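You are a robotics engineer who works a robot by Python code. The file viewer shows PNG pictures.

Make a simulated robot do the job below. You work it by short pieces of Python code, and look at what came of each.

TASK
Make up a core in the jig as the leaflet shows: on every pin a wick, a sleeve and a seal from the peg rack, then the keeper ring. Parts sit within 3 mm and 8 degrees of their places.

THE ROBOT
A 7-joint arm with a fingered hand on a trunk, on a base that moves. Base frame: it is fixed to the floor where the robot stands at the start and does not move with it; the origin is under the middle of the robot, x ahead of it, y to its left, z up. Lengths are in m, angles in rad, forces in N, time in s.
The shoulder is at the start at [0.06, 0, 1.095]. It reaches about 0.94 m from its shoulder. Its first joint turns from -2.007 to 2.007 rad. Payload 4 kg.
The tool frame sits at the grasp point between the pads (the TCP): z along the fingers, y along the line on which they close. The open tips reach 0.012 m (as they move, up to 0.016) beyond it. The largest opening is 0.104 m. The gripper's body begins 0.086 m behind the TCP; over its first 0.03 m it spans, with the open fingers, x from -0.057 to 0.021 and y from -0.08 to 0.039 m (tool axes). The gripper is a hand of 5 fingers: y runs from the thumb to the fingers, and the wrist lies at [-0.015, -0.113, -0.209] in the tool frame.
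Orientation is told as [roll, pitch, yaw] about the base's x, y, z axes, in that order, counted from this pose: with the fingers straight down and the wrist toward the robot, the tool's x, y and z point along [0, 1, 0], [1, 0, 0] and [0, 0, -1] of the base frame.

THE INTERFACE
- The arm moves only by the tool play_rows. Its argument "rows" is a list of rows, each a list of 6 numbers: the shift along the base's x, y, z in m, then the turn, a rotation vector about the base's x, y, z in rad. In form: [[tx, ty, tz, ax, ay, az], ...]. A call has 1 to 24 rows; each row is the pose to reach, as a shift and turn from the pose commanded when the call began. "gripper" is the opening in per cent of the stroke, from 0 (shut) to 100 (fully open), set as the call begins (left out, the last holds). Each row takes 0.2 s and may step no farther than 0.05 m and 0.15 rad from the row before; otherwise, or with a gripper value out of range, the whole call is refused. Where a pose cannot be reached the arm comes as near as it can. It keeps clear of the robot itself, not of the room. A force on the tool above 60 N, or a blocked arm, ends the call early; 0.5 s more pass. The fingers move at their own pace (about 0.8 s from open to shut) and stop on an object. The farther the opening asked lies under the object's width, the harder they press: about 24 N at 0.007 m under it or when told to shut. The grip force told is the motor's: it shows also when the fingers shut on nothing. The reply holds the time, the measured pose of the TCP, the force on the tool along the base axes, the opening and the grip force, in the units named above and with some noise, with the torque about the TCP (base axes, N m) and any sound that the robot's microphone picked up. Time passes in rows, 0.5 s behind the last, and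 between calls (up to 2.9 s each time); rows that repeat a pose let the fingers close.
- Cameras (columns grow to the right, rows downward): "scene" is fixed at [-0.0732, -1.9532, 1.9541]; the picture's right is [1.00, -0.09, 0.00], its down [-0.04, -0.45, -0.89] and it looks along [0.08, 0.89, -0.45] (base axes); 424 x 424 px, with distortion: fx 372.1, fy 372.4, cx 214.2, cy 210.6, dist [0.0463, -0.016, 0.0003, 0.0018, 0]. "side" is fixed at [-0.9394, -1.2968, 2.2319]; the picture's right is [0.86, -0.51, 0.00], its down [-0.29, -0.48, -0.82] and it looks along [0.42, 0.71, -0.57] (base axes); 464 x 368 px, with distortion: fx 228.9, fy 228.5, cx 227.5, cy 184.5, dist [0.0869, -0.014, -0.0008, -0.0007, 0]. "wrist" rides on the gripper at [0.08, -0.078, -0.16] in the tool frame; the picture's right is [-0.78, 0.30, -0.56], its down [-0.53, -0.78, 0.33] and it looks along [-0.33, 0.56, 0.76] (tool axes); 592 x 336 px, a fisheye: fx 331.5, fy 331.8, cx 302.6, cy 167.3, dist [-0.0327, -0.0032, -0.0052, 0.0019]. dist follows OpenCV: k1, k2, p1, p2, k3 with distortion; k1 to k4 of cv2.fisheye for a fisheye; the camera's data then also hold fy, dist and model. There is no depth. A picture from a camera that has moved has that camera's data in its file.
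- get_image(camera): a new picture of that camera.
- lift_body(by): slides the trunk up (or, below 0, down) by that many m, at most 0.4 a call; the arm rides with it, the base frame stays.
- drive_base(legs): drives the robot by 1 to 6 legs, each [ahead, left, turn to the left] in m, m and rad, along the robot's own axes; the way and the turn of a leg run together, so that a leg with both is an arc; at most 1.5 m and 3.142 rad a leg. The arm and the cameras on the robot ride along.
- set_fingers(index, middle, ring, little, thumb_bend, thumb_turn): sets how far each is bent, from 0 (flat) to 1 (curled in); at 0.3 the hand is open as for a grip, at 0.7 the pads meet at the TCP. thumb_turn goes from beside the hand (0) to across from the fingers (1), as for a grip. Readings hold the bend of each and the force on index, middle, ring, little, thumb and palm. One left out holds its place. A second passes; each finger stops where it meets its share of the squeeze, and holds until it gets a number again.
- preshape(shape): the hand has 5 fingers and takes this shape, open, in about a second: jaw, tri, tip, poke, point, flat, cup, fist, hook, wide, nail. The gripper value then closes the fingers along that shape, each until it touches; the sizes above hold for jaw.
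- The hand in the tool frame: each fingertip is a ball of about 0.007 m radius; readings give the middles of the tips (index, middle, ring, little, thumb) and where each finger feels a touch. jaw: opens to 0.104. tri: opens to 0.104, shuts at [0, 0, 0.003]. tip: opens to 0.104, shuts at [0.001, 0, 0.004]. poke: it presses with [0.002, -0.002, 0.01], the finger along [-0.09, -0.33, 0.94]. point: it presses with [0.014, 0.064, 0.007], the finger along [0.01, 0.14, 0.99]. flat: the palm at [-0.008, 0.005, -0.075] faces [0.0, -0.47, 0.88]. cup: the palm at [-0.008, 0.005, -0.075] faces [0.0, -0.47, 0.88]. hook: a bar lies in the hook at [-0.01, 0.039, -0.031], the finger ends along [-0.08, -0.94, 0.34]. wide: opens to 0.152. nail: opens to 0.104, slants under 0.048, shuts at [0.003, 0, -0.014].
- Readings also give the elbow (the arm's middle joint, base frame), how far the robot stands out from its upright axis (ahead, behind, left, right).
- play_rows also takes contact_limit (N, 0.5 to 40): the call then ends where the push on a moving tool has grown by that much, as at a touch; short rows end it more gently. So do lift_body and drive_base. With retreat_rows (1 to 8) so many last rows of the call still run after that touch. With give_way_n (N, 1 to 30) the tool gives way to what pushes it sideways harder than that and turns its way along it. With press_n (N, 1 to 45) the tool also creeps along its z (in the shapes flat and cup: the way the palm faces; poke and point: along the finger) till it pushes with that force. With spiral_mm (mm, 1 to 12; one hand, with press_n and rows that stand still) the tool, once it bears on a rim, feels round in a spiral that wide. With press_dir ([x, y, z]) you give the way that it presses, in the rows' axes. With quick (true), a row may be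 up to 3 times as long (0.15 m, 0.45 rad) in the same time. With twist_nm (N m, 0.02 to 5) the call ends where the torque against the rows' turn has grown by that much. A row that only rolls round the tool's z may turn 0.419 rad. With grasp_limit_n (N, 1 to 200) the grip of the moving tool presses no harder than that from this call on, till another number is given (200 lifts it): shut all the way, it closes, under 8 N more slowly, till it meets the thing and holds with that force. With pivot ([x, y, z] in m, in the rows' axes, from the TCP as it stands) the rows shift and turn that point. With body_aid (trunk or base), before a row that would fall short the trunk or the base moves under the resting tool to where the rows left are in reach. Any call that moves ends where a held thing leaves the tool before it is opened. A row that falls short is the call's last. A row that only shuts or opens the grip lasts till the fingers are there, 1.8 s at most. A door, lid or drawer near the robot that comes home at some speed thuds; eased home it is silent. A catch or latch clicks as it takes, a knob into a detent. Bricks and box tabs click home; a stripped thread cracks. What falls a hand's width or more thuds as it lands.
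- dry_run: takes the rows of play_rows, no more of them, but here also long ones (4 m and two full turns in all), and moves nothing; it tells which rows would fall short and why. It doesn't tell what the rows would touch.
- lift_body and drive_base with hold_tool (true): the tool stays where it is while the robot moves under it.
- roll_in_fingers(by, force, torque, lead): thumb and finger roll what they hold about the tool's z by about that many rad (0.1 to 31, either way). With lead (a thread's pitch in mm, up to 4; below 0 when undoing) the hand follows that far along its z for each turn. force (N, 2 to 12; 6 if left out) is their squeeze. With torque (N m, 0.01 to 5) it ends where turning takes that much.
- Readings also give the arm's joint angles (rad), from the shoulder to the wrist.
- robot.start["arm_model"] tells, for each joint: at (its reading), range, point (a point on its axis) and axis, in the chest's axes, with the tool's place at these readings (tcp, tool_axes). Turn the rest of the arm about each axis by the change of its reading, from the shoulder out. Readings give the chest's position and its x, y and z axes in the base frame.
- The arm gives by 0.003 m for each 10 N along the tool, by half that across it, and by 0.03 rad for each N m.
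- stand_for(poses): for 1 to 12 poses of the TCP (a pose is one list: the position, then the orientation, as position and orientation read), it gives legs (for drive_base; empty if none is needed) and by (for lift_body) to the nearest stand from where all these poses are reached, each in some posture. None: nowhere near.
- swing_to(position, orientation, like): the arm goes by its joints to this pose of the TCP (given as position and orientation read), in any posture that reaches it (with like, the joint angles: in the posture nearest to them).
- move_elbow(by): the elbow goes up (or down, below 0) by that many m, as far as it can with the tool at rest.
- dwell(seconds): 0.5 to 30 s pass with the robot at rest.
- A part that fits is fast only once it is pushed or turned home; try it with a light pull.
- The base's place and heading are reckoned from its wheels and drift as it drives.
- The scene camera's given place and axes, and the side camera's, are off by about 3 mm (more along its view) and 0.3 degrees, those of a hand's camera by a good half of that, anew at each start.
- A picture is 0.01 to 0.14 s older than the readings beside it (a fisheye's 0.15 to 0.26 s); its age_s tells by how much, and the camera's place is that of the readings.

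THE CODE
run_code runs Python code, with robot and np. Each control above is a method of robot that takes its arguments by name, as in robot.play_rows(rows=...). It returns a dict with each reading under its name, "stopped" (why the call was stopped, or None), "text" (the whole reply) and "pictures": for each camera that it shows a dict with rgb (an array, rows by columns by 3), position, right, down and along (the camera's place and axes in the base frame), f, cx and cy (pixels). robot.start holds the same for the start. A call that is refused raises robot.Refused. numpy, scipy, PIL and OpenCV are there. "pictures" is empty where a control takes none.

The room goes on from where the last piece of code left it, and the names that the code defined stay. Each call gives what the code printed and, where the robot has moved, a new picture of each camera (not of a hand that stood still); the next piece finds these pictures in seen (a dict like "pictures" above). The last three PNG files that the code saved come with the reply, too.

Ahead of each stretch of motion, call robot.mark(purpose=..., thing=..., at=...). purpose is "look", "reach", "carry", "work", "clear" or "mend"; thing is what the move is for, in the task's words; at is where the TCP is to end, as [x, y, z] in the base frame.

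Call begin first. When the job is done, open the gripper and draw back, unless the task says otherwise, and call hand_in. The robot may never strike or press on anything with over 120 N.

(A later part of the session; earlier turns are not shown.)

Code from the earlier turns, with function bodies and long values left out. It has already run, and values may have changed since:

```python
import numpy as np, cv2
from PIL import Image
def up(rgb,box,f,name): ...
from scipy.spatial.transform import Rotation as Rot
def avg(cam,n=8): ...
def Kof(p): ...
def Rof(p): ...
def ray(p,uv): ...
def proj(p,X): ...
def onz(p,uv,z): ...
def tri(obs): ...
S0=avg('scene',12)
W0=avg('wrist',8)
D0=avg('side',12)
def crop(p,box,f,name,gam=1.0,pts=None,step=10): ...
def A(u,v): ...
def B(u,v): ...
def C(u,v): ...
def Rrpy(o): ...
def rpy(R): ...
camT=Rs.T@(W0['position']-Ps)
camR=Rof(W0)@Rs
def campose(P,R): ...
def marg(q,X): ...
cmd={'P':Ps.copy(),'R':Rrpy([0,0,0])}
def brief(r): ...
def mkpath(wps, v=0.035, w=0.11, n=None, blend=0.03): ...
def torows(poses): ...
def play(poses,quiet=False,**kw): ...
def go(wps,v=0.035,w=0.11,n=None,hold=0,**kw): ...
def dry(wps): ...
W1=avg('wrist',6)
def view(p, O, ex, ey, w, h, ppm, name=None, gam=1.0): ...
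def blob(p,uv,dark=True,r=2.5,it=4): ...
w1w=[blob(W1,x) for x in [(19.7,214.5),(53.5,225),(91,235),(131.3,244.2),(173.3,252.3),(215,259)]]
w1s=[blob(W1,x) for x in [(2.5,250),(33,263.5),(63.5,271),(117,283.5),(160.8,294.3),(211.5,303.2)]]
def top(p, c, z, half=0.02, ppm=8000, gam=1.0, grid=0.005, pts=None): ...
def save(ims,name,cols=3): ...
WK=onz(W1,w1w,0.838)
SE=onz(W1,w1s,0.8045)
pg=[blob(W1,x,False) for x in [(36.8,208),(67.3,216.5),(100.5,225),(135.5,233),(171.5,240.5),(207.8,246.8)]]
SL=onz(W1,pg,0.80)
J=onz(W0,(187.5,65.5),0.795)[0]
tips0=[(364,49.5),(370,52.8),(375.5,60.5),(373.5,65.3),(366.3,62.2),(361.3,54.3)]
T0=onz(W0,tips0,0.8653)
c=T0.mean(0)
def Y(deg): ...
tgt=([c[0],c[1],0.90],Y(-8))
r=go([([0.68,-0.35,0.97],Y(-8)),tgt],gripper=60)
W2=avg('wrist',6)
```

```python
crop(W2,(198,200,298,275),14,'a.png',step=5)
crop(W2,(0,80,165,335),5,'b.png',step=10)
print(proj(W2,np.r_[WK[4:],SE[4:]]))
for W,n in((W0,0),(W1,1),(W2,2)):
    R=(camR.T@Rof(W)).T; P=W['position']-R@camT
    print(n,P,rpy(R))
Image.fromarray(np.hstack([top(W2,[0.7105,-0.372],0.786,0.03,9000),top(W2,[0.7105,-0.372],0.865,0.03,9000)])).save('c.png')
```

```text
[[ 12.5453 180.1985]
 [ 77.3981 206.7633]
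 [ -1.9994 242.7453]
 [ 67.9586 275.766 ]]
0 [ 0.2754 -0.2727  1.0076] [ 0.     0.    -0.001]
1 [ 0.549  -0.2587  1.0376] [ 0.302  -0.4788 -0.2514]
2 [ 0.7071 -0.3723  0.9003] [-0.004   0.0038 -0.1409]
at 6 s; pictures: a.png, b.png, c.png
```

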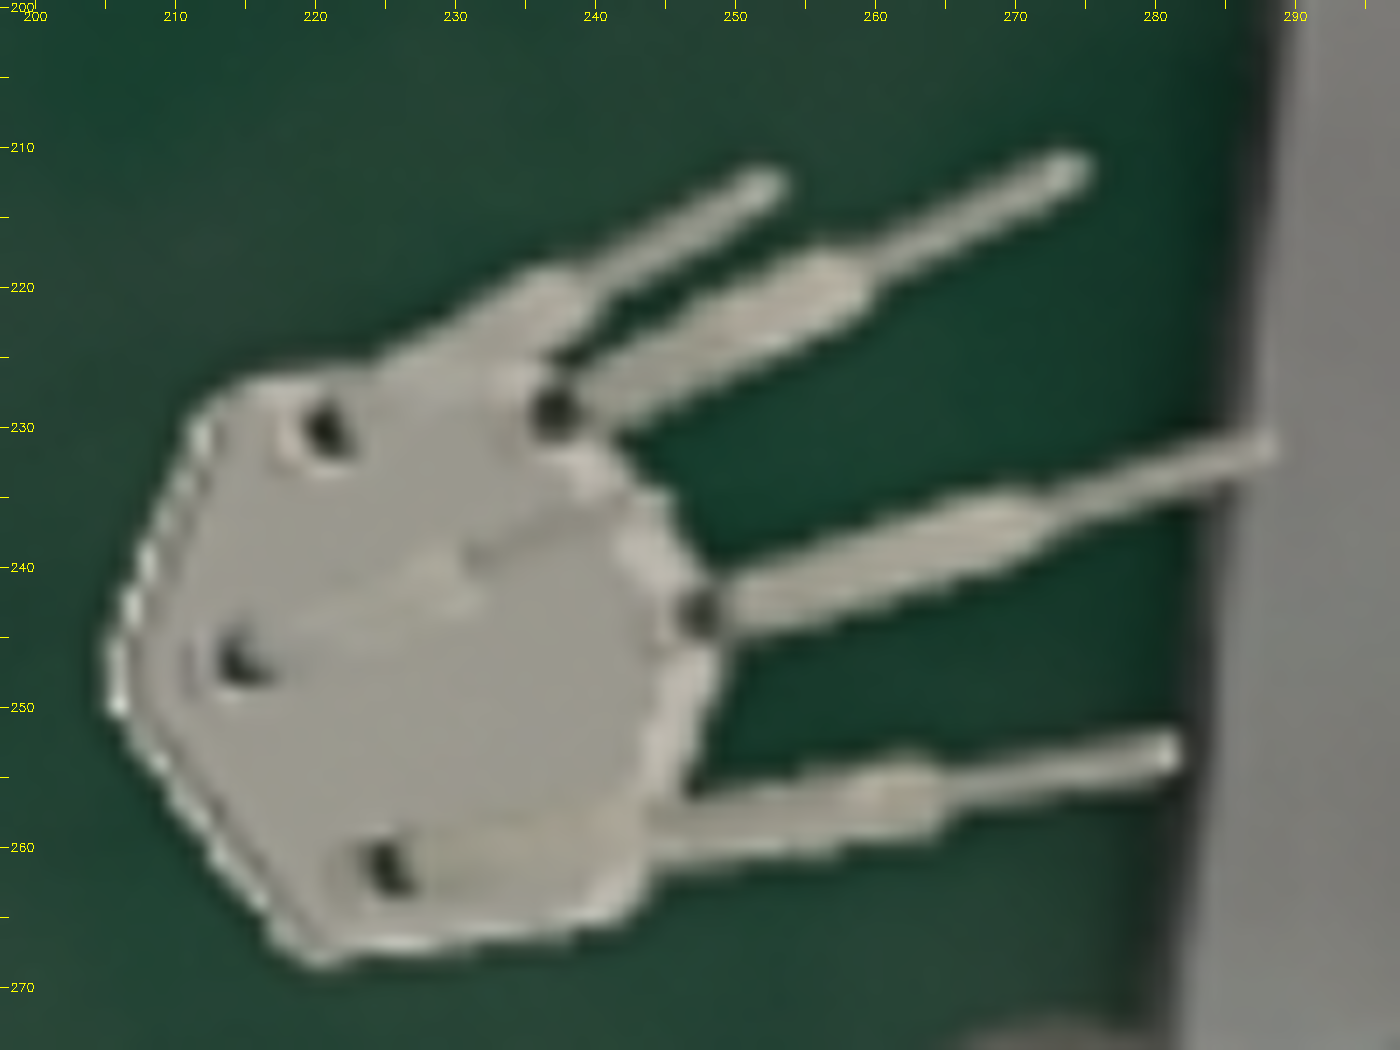

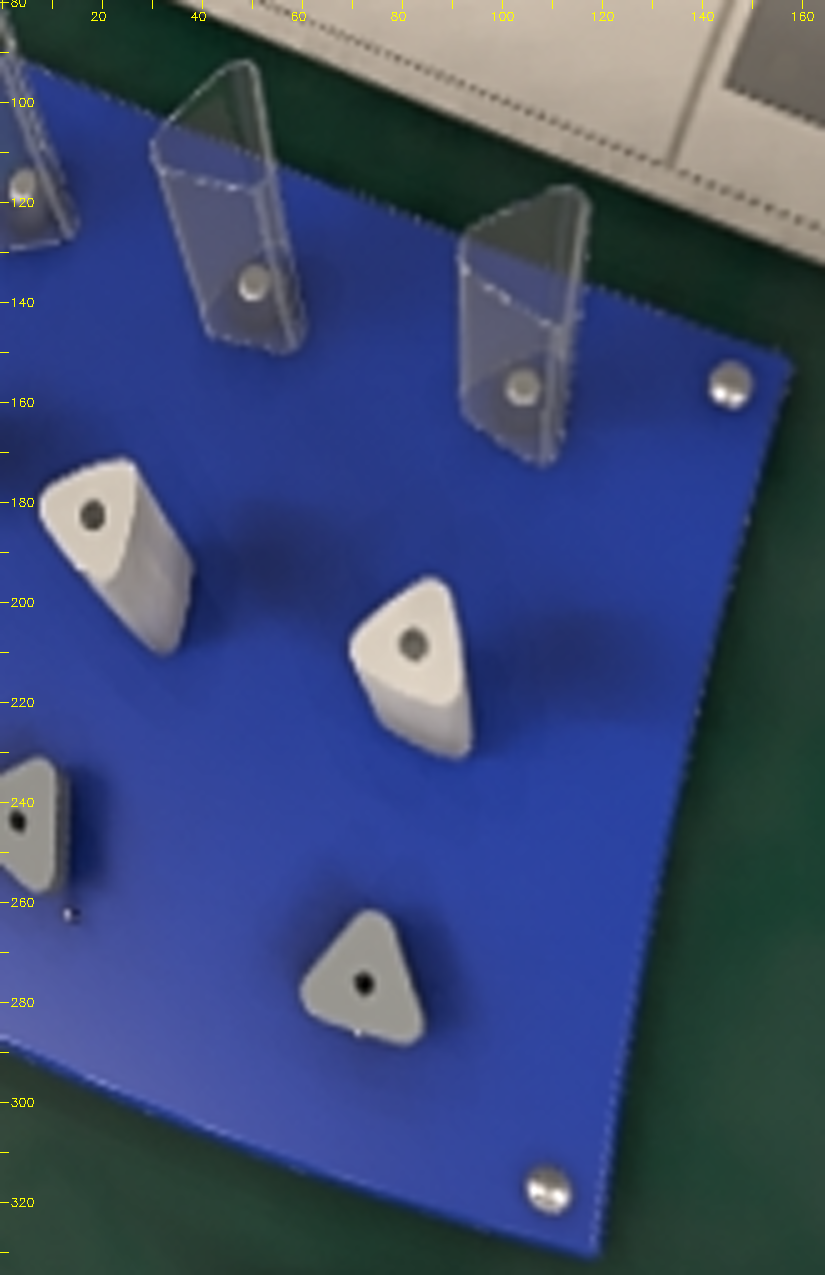

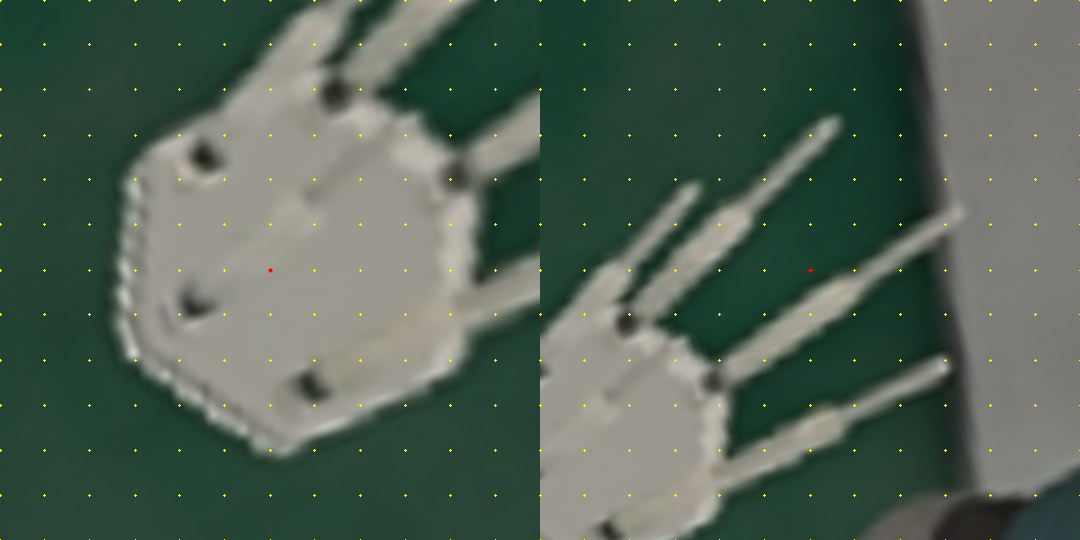

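```python
from scipy.optimize import least_squares
def blobc(p,uv,fn,r,it=5):
    g=fn(p['rgb'].astype(float)); u,v=uv
    for _ in range(it):
        x0,y0=int(round(u)),int(round(v)); k=int(np.ceil(r))+2
        ys,xs=np.mgrid[max(y0-k,0):min(y0+k+1,g.shape[0]),max(x0-k,0):min(x0+k+1,g.shape[1])]
        G=g[ys,xs]; d=np.hypot(xs-u,ys-v)
        bg=np.median(G[(d>r-0.3)&(d<r+1.0)]); pk=np.percentile(G[d<max(r*0.6,1.0)],60)
        w=np.clip(((G-bg)/(pk-bg)-0.15)/0.7,0,1)*np.clip(r+.5-d,0,1)
        u,v=(w*xs).sum()/w.sum(),(w*ys).sum()/w.sum()
    return np.array([u,v])
dark=lambda a:-a.mean(2)
notblue=lambda a:np.minimum((a[...,0]+a[...,1])/(2*a[...,2]+1),0.85)
V={}  # views
def addview(n,W,r=None):
    V[n]=dict(W=W,obs={},r=r,cmd=(cmd['P'].copy(),cmd['R'].copy()))
addview(0,W0);addview(1,W1);addview(2,W2,r)
o=V[0]['obs']
o['w5']=blobc(W0,(302.8,30.7),dark,1.8);o['w4']=blobc(W0,(277.7,14.5),dark,1.8)
o['s5']=blobc(W0,(287,57.5),dark,2);o['s4']=blobc(W0,(256,36.8),dark,2);o['s3']=blobc(W0,(228.5,19),dark,2)
o['rBR']=blobc(W0,(311.5,34.2),notblue,3);o['rFR']=blobc(W0,(296.6,80.5),notblue,3.3)
o['lc']=blobc(W0,(341.5,11.7),lambda a:a.mean(2),2.3)
o['gs1']=blobc(W0,(376,77.8),lambda a:a.mean(2),2)
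o=V[1]['obs']
for i in range(6): o['w%d'%i]=blobc(W1,w1w[i],dark,2.5); o['s%d'%i]=blobc(W1,w1s[i],dark,2.5)
o['rBR']=blobc(W1,(229,244),notblue,4); o['rBL']=blobc(W1,(22.8,197.7),notblue,3.5)
o['lc']=blobc(W1,(251.3,196),lambda a:a.mean(2),2.8)
o['gs2']=blobc(W1,(350,315),lambda a:a.mean(2),2.5)
for i in range(6): o['g%d'%i]=pg[i]
o=V[2]['obs']
o['w4']=blobc(W2,(18,182.5),dark,4);o['w5']=blobc(W2,(82.3,208),dark,4.3)
o['s4']=blobc(W2,(3,243.5),dark,3);o['s5']=blobc(W2,(72.3,276),dark,3.5)
o['rBR']=blobc(W2,(145.5,156.3),notblue,6);o['rFR']=blobc(W2,(109,317.3),notblue,6.2)
o['lc']=blobc(W2,(206.7,80),lambda a:a.mean(2),5.5)
o['gs1']=blobc(W2,(314.3,200),lambda a:a.mean(2),3.5);o['gs2']=blobc(W2,(303,323),lambda a:a.mean(2),4)
for i,x in((3,(4,116.3)),(4,(50.3,136)),(5,(104,156.7))): o['g%d'%i]=blobc(W2,x,lambda a:a.mean(2),4.5)
V[0]['obs'].update(t0=np.array([363.5,49.9]),t1=np.array([369.6,53.2]),t2=np.array([375,60.8]),t3=np.array([373.1,65.6]))
V[1]['obs'].update(t0=np.array([300.2,242.7]),t1=np.array([309.9,241.3]))
V[2]['obs'].update(t0=np.array([252.2,212.8]),t1=np.array([273.8,211.5]),t2=np.array([287.5,231.2]),t3=np.array([280.7,253.1]))
for n in V: print(n,{k:np.round(v,1) for k,v in V[n]['obs'].items()})
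mount=np.zeros(6)
def toolpose(W):
    R=(camR.T@Rof(W)).T; return W['position']-R@camT,R
def camfrom(P,R,m):
    Rc=Rot.from_rotvec(m[3:]).as_matrix()@camR@R.T
    return dict(f=W0['f'],fy=W0['fy'],cx=W0['cx'],cy=W0['cy'],dist=W0['dist'],model='fisheye',position=P+R@(camT+m[:3]),right=Rc[0],down=Rc[1],along=Rc[2])
def fproj(P,R,m,X):
    Rc=Rot.from_rotvec(m[3:6]).as_matrix()@camR@R.T; c=(np.array(X).reshape(-1,3)-(P+R@(camT+m[:3])))@Rc.T
    r=np.hypot(c[:,0],c[:,1])+1e-12; th=np.arctan2(r,c[:,2]); k=W0['dist']
    td=th*(1+k[0]*th**2+k[1]*th**4+k[2]*th**6+k[3]*th**8)
    return np.c_[W0['f']*td*c[:,0]/r+W0['cx'],W0['fy']*td*c[:,1]/r+W0['cy']]
LM={}
def BA(views,verbose=True,extra=None):
    global mount
    names=sorted({k for n in views for k in V[n]['obs'] if sum(k in V[j]['obs'] for j in views)>=2})
    for k in names:
        if k not in LM: LM[k]=tri([(V[n]['W'],V[n]['obs'][k]) for n in views if k in V[n]['obs']])[0]
    idx={k:i for i,k in enumerate(names)}; nv=len(views)
    base=[toolpose(V[n]['W']) for n in views]
    x0=np.r_[mount,np.zeros(6*nv),np.concatenate([LM[k] for k in names])]
    def f(x,split=False):
        m=x[:6]; L=x[6+6*nv:].reshape(-1,3); res=[m[:3]/0.0025,m[3:]/0.004]; out={}
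        for j,n in enumerate(views):
            d=x[6+6*j:12+6*j]; P=base[j][0]+d[:3]; R=Rot.from_rotvec(d[3:]).as_matrix()@base[j][1]
            ks=[k for k in V[n]['obs'] if k in idx]
            e=fproj(P,R,m,L[[idx[k] for k in ks]])-np.array([V[n]['obs'][k] for k in ks])
            res+=[d[:3]/0.0007,d[3:]/0.002,e.ravel()/0.2]; out[n]=(P,R,d,dict(zip(ks,np.round(e,1).tolist())))
        if extra: res.append(extra(m,{k:L[i] for k,i in idx.items()}))
        return out if split else np.concatenate(res)
    so=least_squares(f,x0,x_scale=0.001,loss='soft_l1',f_scale=2.0)
    mount=so.x[:6]; out=f(so.x,True)
    for k,i in idx.items(): LM[k]=so.x[6+6*nv:].reshape(-1,3)[i]
    for n in views:
        P,R,d,e=out[n]; V[n]['P'],V[n]['R']=P,R; V[n]['c']=dict(camfrom(P,R,mount),rgb=V[n]['W']['rgb'])
        if verbose: print(n,np.round(d*1000,1),e)
    print('mount',np.round(mount*1000,2),'cost',so.cost)
BA([0,1,2])
print({k:np.round(v,4) for k,v in LM.items()})
ft=np.array(r['fingertips'])[[0,1,4]]
a=np.linspace(0,2*np.pi,40)
def ballpts(c,rad,m):
    d=c-(camT+m[:3]); d/=np.linalg.norm(d); e1=np.cross(d,[0,0,1.]);e1/=np.linalg.norm(e1);e2=np.cross(d,e1)
    return fproj(np.zeros(3),np.eye(3),m,c+rad*(np.outer(np.cos(a),e1)+np.outer(np.sin(a),e2)))
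crop(W2,(245,140,355,315),7,'a.png',pts=np.vstack([ballpts(c,0.007,mount) for c in ft]),gam=0.7)
```

```text
0 {'w5': array([302.8,  30.8]), 'w4': array([277.4,  14.6]), 's5': array([287. ,  57.5]), 's4': array([255.9,  36.9]), 's3': array([228.5,  19. ]), 'rBR': array([313.2,  32.5]), 'rFR': array([296.7,  80.4]), 'lc': array([341.1,  11.5]), 'gs1': array([376.3,  78. ]), 't0': array([363.5,  49.9]), 't1': array([369.6,  53.2]), 't2': array([375. ,  60.8]), 't3': array([373.1,  65.6])}
1 {'w0': array([ 19.8, 214.7]), 's0': array([  2.5, 250.4]), 'w1': array([ 53.7, 225. ]), 's1': array([ 32.9, 263.7]), 'w2': array([ 91.2, 235.2]), 's2': array([ 63.5, 270.9]), 'w3': array([131.5, 244.5]), 's3': array([117.2, 283.7]), 'w4': array([173.4, 252.5]), 's4': array([161. , 294.6]), 'w5': array([215.1, 259.3]), 's5': array([211.7, 303.5]), 'rBR': array([229.2, 244. ]), 'rBL': array([ 22.9, 197.6]), 'lc': array([251.4, 196.3]), 'gs2': array([350.1, 315.2]), 'g0': array([ 36.9, 207.6]), 'g1': array([ 67.5, 216.6]), 'g2': array([100.6, 224.8]), 'g3': array([135.8, 233.1]), 'g4': array([171.7, 240.3]), 'g5': array([208.2, 246.8]), 't0': array([300.2, 242.7]), 't1': array([309.9, 241.3])}
2 {'w4': array([ 18.1, 182.6]), 'w5': array([ 82.3, 208.4]), 's4': array([  3. , 243.8]), 's5': array([ 72.4, 276.3]), 'rBR': array([145.6, 156.6]), 'rFR': array([109.2, 317.6]), 'lc': array([207. ,  80.4]), 'gs1': array([314.6, 200.6]), 'gs2': array([303. , 324.1]), 'g3': array([  4.3, 117. ]), 'g4': array([ 50.8, 136.2]), 'g5': array([104. , 157.3]), 't0': array([252.2, 212.8]), 't1': array([273.8, 211.5]), 't2': array([287.5, 231.2]), 't3': array([280.7, 253.1])}
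0 [-0.4  0.2 -0.1 -0.9  1.4 -0.3] {'w5': [0.2, 0.1], 'w4': [0.0, -0.2], 's5': [0.0, 0.1], 's4': [-0.0, 0.1], 's3': [-0.1, -0.1], 'rBR': [-0.3, 1.1], 'rFR': [0.0, 0.0], 'lc': [0.1, -0.1], 'gs1': [0.4, 0.1], 't0': [-0.1, -0.1], 't1': [0.3, 0.1], 't2': [-0.2, -0.1], 't3': [-0.2, -0.1]}
1 [ 0.3 -1.3 -0.4  0.3 -2.4 -0.1] {'s3': [0.1, 0.0], 'w4': [0.1, 0.3], 's4': [0.1, -0.0], 'w5': [-0.0, 0.1], 's5': [0.1, 0.0], 'rBR': [0.8, -0.6], 'lc': [-0.1, 0.2], 'gs2': [-0.2, 0.0], 'g3': [-0.0, -0.1], 'g4': [-0.0, -0.1], 'g5': [-0.3, -0.3], 't0': [0.1, 0.0], 't1': [-0.0, 0.0]}
2 [ 0.1  0.8  0.6  0.3  2.2 -0.1] {'w4': [-0.0, -0.1], 'w5': [-0.1, -0.1], 's4': [-0.0, -0.0], 's5': [-0.1, -0.0], 'rBR': [-0.2, -0.0], 'rFR': [-0.0, -0.0], 'lc': [0.0, -0.0], 'gs1': [-0.2, -0.0], 'gs2': [0.1, 0.0], 'g3': [0.0, 0.1], 'g4': [0.0, 0.0], 'g5': [0.1, 0.2], 't0': [0.0, 0.0], 't1': [-0.1, -0.0], 't2': [0.1, 0.0], 't3': [0.1, 0.0]}
mount [-0.48 -1.72 -1.48  6.94  1.32  1.67] cost 35.857843866824155
{'g3': array([ 0.7199, -0.1372,  0.7937]), 'g4': array([ 0.7269, -0.1906,  0.7928]), 'g5': array([ 0.7323, -0.2445,  0.7944]), 'gs1': array([ 0.7875, -0.4541,  0.7873]), 'gs2': array([ 0.6572, -0.4705,  0.786 ]), 'lc': array([ 0.8172, -0.2956,  0.8397]), 'rBR': array([ 0.7501, -0.2773,  0.7936]), 'rFR': array([ 0.6131, -0.294 ,  0.789 ]), 's3': array([ 0.6253, -0.1356,  0.7996]), 's4': array([ 0.6281, -0.1924,  0.8001]), 's5': array([ 0.6327, -0.2569,  0.8004]), 't0': array([ 0.7187, -0.3611,  0.8601]), 't1': array([ 0.7264, -0.3771,  0.8595]), 't2': array([ 0.716 , -0.3912,  0.8603]), 't3': array([ 0.6987, -0.39  ,  0.8599]), 'w4': array([ 0.6726, -0.1971,  0.8329]), 'w5': array([ 0.679 , -0.2507,  0.8332])}
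at 6 s; pictures: a.png
```

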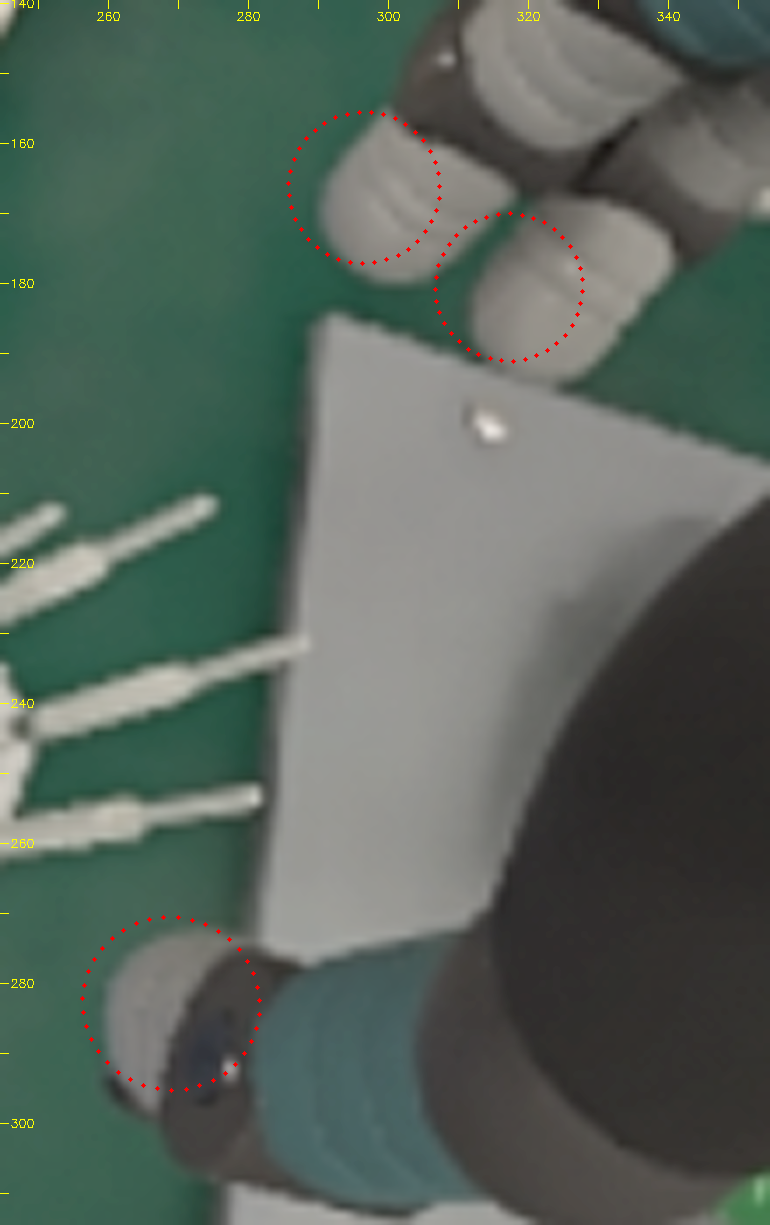

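```python
from scipy.ndimage import map_coordinates, gaussian_filter1d
def edges(rgb,uv,nrm,L=2.5,sign=0,chan=None):
    # subpixel edge along normals; returns points, strength
    t=np.arange(-L-1,L+1.001,0.125)
    X=uv[:,None,:]+t[None,:,None]*nrm[:,None,:]
    img=rgb.astype(float)
    chs=[img[...,i] for i in range(3)] if chan is None else [chan(img)]
    pr=np.stack([map_coordinates(c,[X[...,1],X[...,0]],order=3,mode='nearest') for c in chs],-1)
    g=gaussian_filter1d(pr,4,axis=1,order=1)*8
    G=np.linalg.norm(g,axis=2)/np.sqrt(g.shape[2]) if sign==0 else sign*g.mean(2)
    G[:,np.abs(t)>L]=-1e3
    i=G.argmax(1); st=G[np.arange(len(i)),i]
    inside=(uv[:,0]>2)&(uv[:,0]<589)&(uv[:,1]>2)&(uv[:,1]<333)&(np.abs(t[i])<L-0.01)
    return uv+t[i][:,None]*nrm,np.where(inside,st,0)
def fitball(W,c0,r0,a0,a1,rfix=None):
    c=np.array(c0,float);rr=r0
    a=np.radians(np.linspace(a0,a1,30)); n=np.c_[np.cos(a),np.sin(a)]
    for _ in range(3):
        e,st=edges(W['rgb'],c+rr*n,n,2.0,-1)
        so=least_squares(lambda x:(np.linalg.norm(e-x[:2],axis=1)-(rfix or x[2]))*(st>4),np.r_[c,rr],loss='soft_l1',f_scale=0.2)
        c=so.x[:2];rr=rfix or so.x[2]
    return c,rr,np.round(np.std(so.fun),2)
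print(fitball(W2,(301,169),10.7,50,200),fitball(W2,(322.5,184),10.7,110,200),fitball(W2,(272,285.3),12.3,160,275))
bi=fitball(W2,(301,169),10.7,50,200,10.8)[0]; bm=fitball(W2,(322.5,184),10.5,110,200,10.5)[0]; bt=fitball(W2,(272,285.3),12.3,160,275,12.4)[0]
print(bi,bm,bt,fproj(np.zeros(3),np.eye(3),np.zeros(6),ft))
FT=[(ft[0],bi),(ft[1],bm),(ft[2],bt)]
def ftres(m,L): return np.concatenate([(fproj(np.zeros(3),np.eye(3),m,c)[0]-uv)/0.4 for c,uv in FT])
del V[0]['obs']['rBR']; del V[1]['obs']['rBR']
BA([0,1,2],extra=ftres); print(ftres(mount,None)*0.4)
print({k:np.round(v,4) for k,v in LM.items()})
```

```text
(array([301.1579, 169.4033]), np.float64(10.483024412667557), np.float64(0.18)) (array([316.8501, 186.1444]), np.float64(4.787765916621373), np.float64(0.15)) (array([271.7026, 284.9626]), np.float64(12.20118320093028), np.float64(0.26))
[301.33   169.0447] [322.6282 182.9978] [271.8563 285.1061] [[297.0975 170.3565]
 [317.9665 184.6575]
 [269.6847 288.2734]]
0 [-0.4 -0.1  0.2 -1.5 -0.9 -1. ] {'w5': [0.2, 0.1], 'w4': [-0.0, -0.2], 's5': [0.0, 0.1], 's4': [-0.1, 0.1], 's3': [-0.1, -0.1], 'rFR': [0.1, 0.0], 'lc': [0.0, -0.0], 'gs1': [0.4, 0.1], 't0': [-0.1, -0.1], 't1': [0.3, 0.1], 't2': [-0.2, -0.1], 't3': [-0.2, -0.1]}
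1 [ 0.1 -1.1 -0.8  1.3 -0.5  0.1] {'s3': [0.1, 0.0], 'w4': [0.1, 0.2], 's4': [0.1, -0.1], 'w5': [0.0, 0.1], 's5': [0.1, -0.0], 'lc': [0.0, 0.1], 'gs2': [-0.2, 0.0], 'g3': [-0.1, -0.1], 'g4': [-0.0, -0.1], 'g5': [-0.3, -0.2], 't0': [0.1, 0.0], 't1': [-0.0, 0.0]}
2 [ 0.2  1.2  0.6 -0.3  2.1 -0.6] {'w4': [-0.0, -0.1], 'w5': [-0.1, -0.1], 's4': [-0.1, -0.0], 's5': [-0.1, -0.0], 'rFR': [-0.0, -0.0], 'lc': [-0.0, -0.0], 'gs1': [-0.1, -0.0], 'gs2': [0.1, 0.0], 'g3': [0.0, 0.1], 'g4': [0.0, 0.0], 'g5': [0.1, 0.2], 't0': [0.0, -0.0], 't1': [-0.1, -0.0], 't2': [0.1, 0.0], 't3': [0.1, 0.0]}
mount [ 2.52 -1.22 -0.89  8.01  3.27  5.62] cost 29.426460842787826
[-0.3034 -0.312  -1.1026 -0.0204  1.8849  0.2288]
{'g3': array([ 0.7199, -0.1335,  0.7919]), 'g4': array([ 0.727 , -0.187 ,  0.7911]), 'g5': array([ 0.7326, -0.241 ,  0.7927]), 'gs1': array([ 0.7878, -0.4504,  0.7866]), 'gs2': array([ 0.6578, -0.4675,  0.7852]), 'lc': array([ 0.8176, -0.2919,  0.8383]), 'rBR': array([ 0.7501, -0.2773,  0.7936]), 'rFR': array([ 0.6133, -0.2909,  0.7882]), 's3': array([ 0.6247, -0.1324,  0.799 ]), 's4': array([ 0.628 , -0.1891,  0.799 ]), 's5': array([ 0.6328, -0.2538,  0.7994]), 't0': array([ 0.7192, -0.3576,  0.8591]), 't1': array([ 0.727 , -0.3736,  0.8585]), 't2': array([ 0.7167, -0.3878,  0.8595]), 't3': array([ 0.6994, -0.3866,  0.8591]), 'w4': array([ 0.6727, -0.1937,  0.8317]), 'w5': array([ 0.6793, -0.2473,  0.8321])}
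at 6 s; pictures: none, as the robot has not moved
```

```python
c2=V[2]['c']
def hexp(c,r,a,z,ks=range(6)): return np.array([[c[0]+r*np.cos(a+k*np.pi/3),c[1]+r*np.sin(a+k*np.pi/3),z] for k in ks])
# k=0 at about -5deg ; t0:k=1, t1:k=0, t2:k=5, t3:k=4
tipo={1:(252.2,212.8),0:(273.8,211.5),5:(287.5,231.2),4:(280.7,253.1)}
sho={1:(237.3,221),0:(257.2,219.7),5:(270,236.8),4:(262.7,256),2:(229.5,240.3)}
bas={1:(220.2,230.5),0:(237,229),5:(247.2,243.3),2:(214,247),3:(224.7,261.5)}
def f(x):
    c=x[:2];res=[]
    for D,z,w in((tipo,x[4],1),(sho,x[5],.4),(bas,x[6],.4)):
        res.append(w*(proj(c2,hexp(c,x[2],x[3],z,D.keys()))-np.array(list(D.values()))).ravel())
    res.append([(x[4]-0.859)*1e4]); return np.concatenate(res)
so=least_squares(f,[0.71,-0.372,0.0165,-0.1,0.859,0.83,0.79],x_scale=0.001); print(so.x,np.degrees(so.x[3]),np.round(so.fun,1))
PB=so.x.copy()
save([top(c2,PB[:2],z,0.028,9000,pts=hexp(PB[:2],PB[2],PB[3],z)) for z in(PB[6],0.783)],'a.png',2)
c0=V[0]['c']
J=onz(c0,(187.7,65.0),0.792)[0];print(J)
Image.fromarray(top(c0,J,0.792,0.035,12000)).save('b.png')
# shapes of wick, seal, sleeve
ims=[top(c2,LM[k],LM[k][2],0.016,12000) for k in('w4','w5','s5')]
for zt in (0.845,): 
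    ims+= [top(c2,LM[k],zt,0.016,12000) for k in('g4','g5')]
ims+=[top(c2,LM['g5'],0.786,0.016,12000)]
save(ims,'c.png',3)
```

```text
[ 0.7093 -0.3723  0.0173 -0.0767  0.859   0.8316  0.7911] -4.3922599349876945 [ 0.3  0.4  0.1  0.4 -0.1  0.   0.  -0.2 -0.1 -0.3 -0.1 -0.3 -0.2 -0.1  0.1  0.2  0.   0.1 -0.4 -0.8  0.  -0.7  0.4 -0.2 -0.6 -0.3 -0.2  0.4  0. ]
[ 0.4996 -0.1332  0.792 ]
at 6 s; pictures: a.png, b.png, c.png
```

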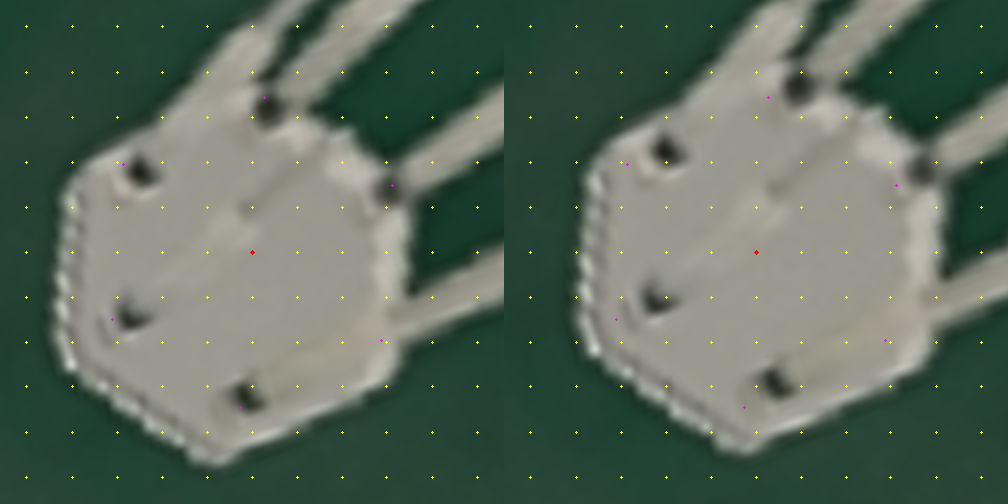

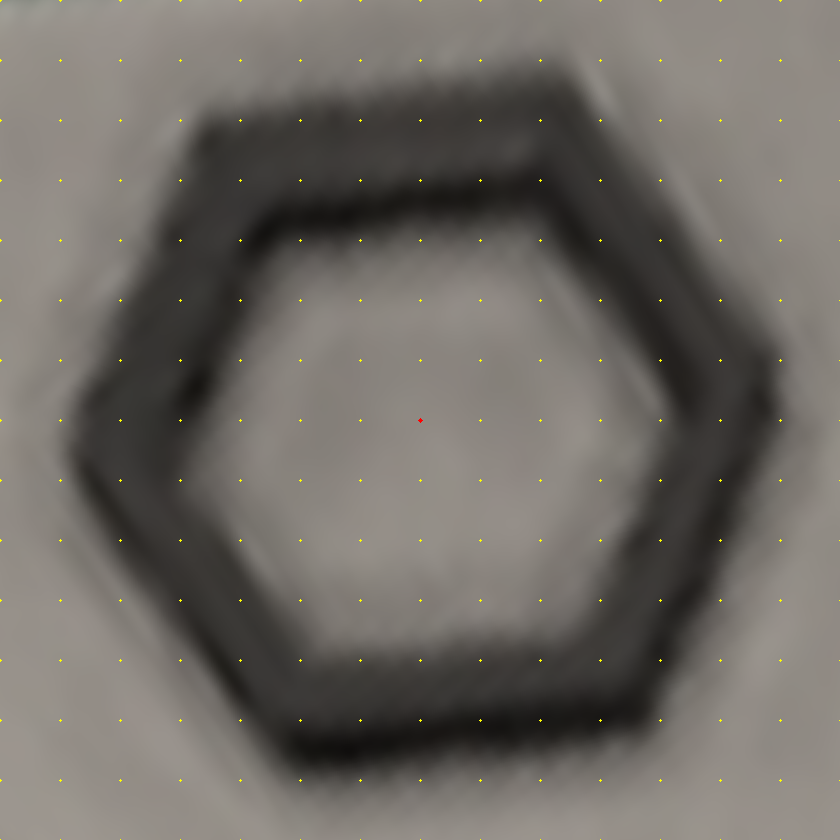

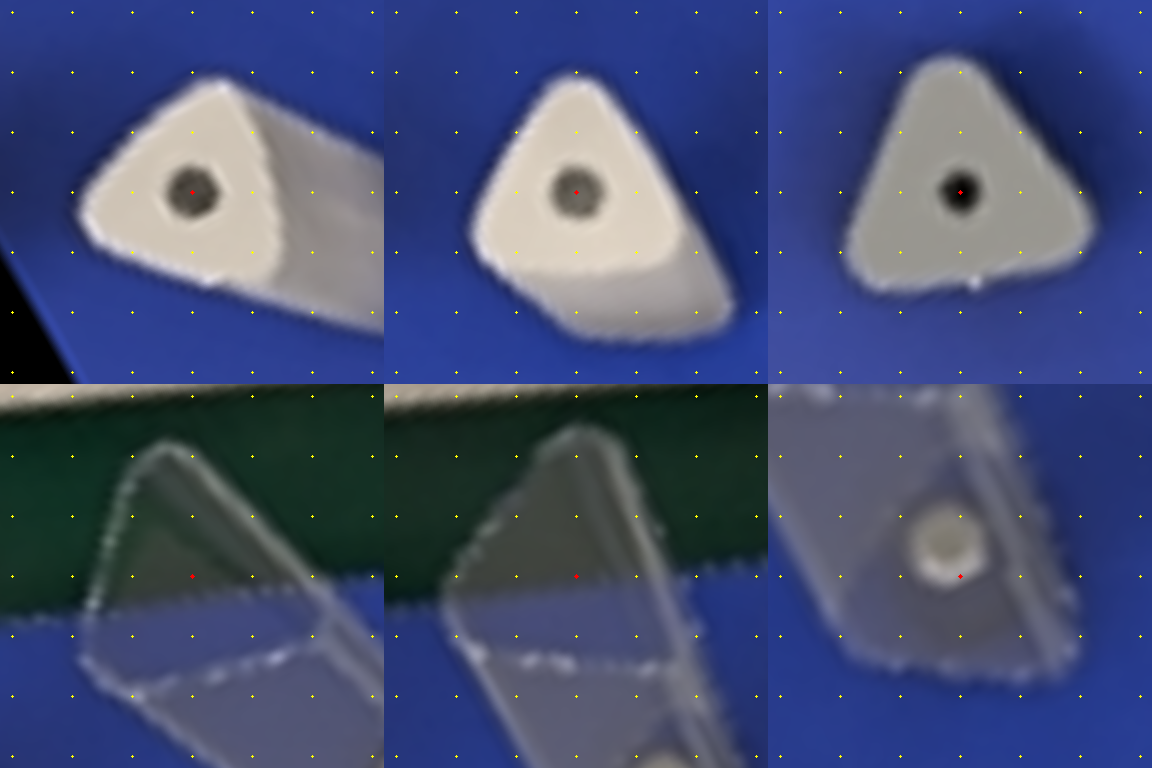

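```python
def tool_of(n): return V[n]['P'],V[n]['R']
print('cmd',cmd['P'],'est',V[2]['P'],rpy(V[2]['R']))
Rg=Y(-19.4); Pg=np.r_[PB[:2],0.825]-0.00425*Rg[:,0]
off=np.array([0.0012,0.0005,0])
dry([(Pg+off,Rg)])
r=go([(Pg+off+[0,0,0.03],Rg),(Pg+off,Rg)],v=0.025,contact_limit=5)
W3=avg('wrist',6); addview(3,W3,r)
print(Pg,toolpose(W3)[0],rpy(toolpose(W3)[1]),r['fingertips'])
c3=camfrom(*toolpose(W3),mount)
crop(W3,(230,130,390,315),6,'a.png',pts=np.vstack([proj(c3,hexp(PB[:2],PB[2],PB[3],z)) for z in PB[4:]]))
crop(W3,(0,0,300,336),3,'b.png',pts=proj(c3,list(LM.values())),step=20)
```

```text
cmd [ 0.7098 -0.3722  0.9   ] est [ 0.7073 -0.371   0.9009] [-0.0046  0.0058 -0.1416]
every row is in reach
fingertips at the last pose, as now bent (base frame): [[0.747, -0.38, 0.821], [0.741, -0.397, 0.821], [0.693, -0.397, 0.88], [0.688, -0.408, 0.887], [0.671, -0.363, 0.822]]
{'stopped': None, 'time_s': 9.9, 'position': [0.7068, -0.376, 0.8245], 'orientation': [0.003, 0.002, -0.334], 'ft_force': [-0.6, 0.7, 0.2], 'torque': [0.0, 0.0, 0.02], 'opening': 0.0616, 'finger_force': 0.0, 'finger forces': [0.0, 0.0, 0.0, 0.0, 0.1, 0.0]}
   joints allow a turn about the tool's z of [0.349, -0.698]
[ 0.7079 -0.3763  0.825 ] [ 0.7079 -0.3757  0.8225] [ 0.0051  0.0033 -0.3347] [[0.009, 0.0381, 0.0044], [-0.0084, 0.0377, 0.0039], [-0.0245, -0.007, -0.0542], [-0.0367, -0.0077, -0.0625], [-0.0004, -0.0389, 0.0025]]
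at 10 s; pictures: scene, wrist, side, a.png, b.png
```

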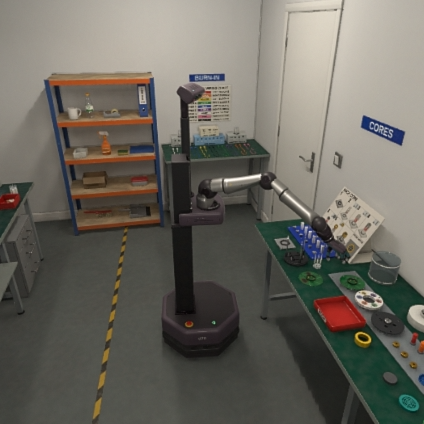

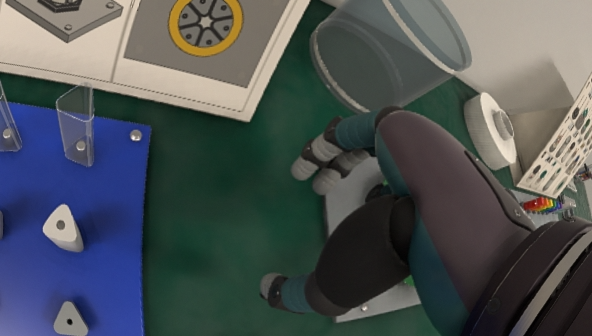

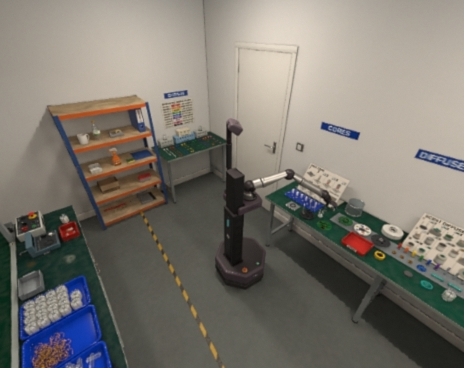

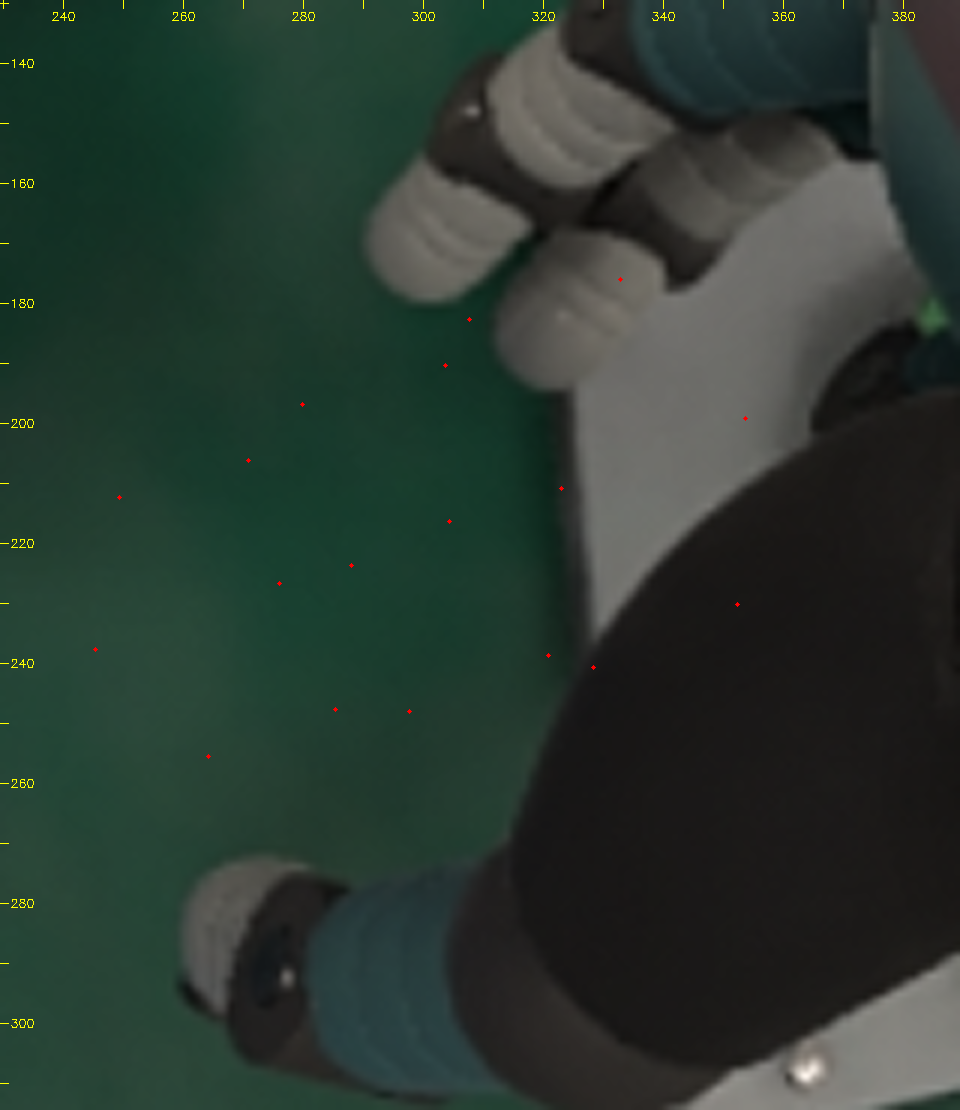

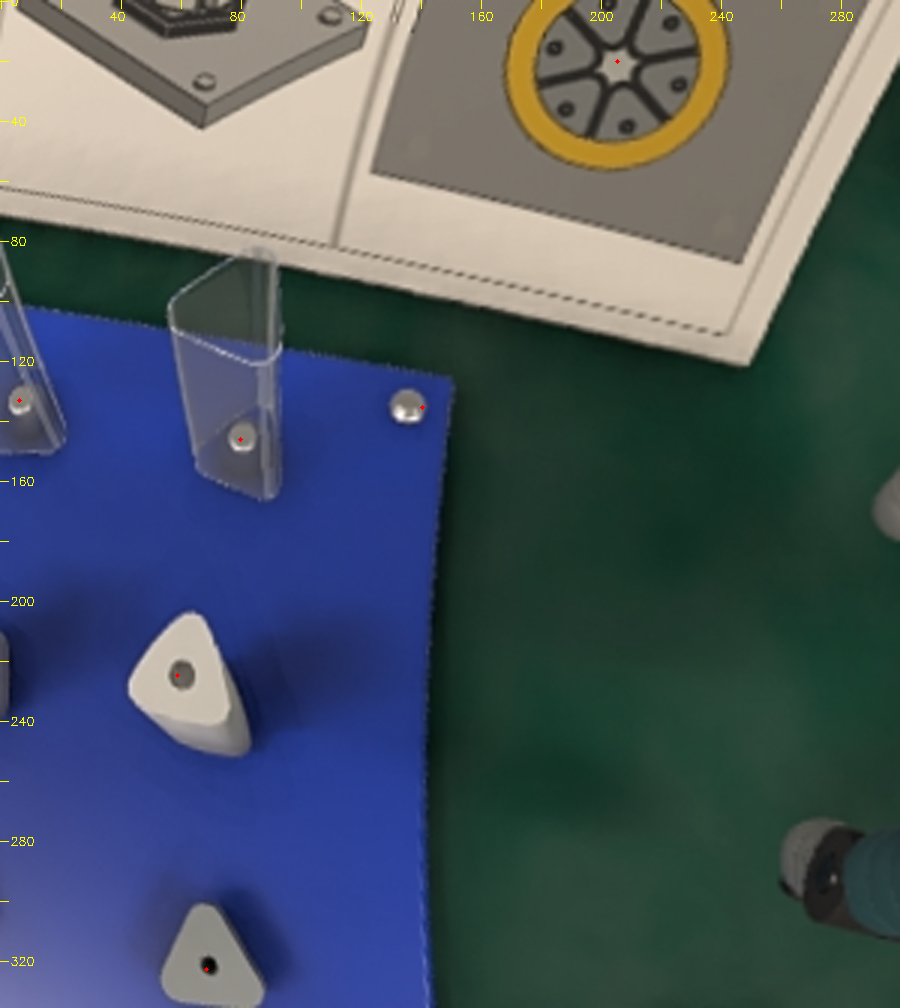

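```python
print(r['text'])
S3=avg('scene',10); D3=avg('side',10)
a=crop(S0,(270,215,370,300),8,None); b=crop(S3,(270,215,370,300),8,None)
Image.fromarray(np.hstack([a,b])).save('a.png')
a=crop(D0,(275,180,365,240),9,None); b=crop(D3,(275,180,365,240),9,None)
Image.fromarray(np.hstack([a,b])).save('b.png')
```

```text
time_s: 9.9
position: [0.7068, -0.376, 0.8245]
orientation: [0.003, 0.002, -0.334]
ft_force: [-0.6, 0.7, 0.2]
torque: [0.0, 0.0, 0.02]
opening: 0.0616
finger_force: 0.0
shape: tri
bend: [0.46, 0.46, 0.95, 0.96, 0.47, 1.0]
finger forces: [0.0, 0.0, 0.0, 0.0, 0.1, 0.0]
fingertips: [[0.009, 0.0381, 0.0044], [-0.0084, 0.0377, 0.0039], [-0.0245, -0.007, -0.0542], [-0.0367, -0.0077, -0.0625], [-0.0004, -0.0389, 0.0025]]
joint angles: [0.391, 1.304, -0.508, 0.815, -2.087, -0.59, 2.334]
elbow: [0.3712, -0.1291, 1.1871]
joints allow a turn about the tool's z of: [0.349, -0.698]
trunk travel left (down, up): [-0.675, 0.315]
robot x, y, heading: [0.0017, -0.0054, -0.003]
stands out: [0.773, 0.276, 0.276, 0.443]
chest position: [0.0025, -0.0007, 1.095]
chest axes: [[1.0, 0.0, -0.0022], [0.0, 1.0, 0.0006], [0.0022, -0.0006, 1.0]]
at 10 s; pictures: a.png, b.png
```

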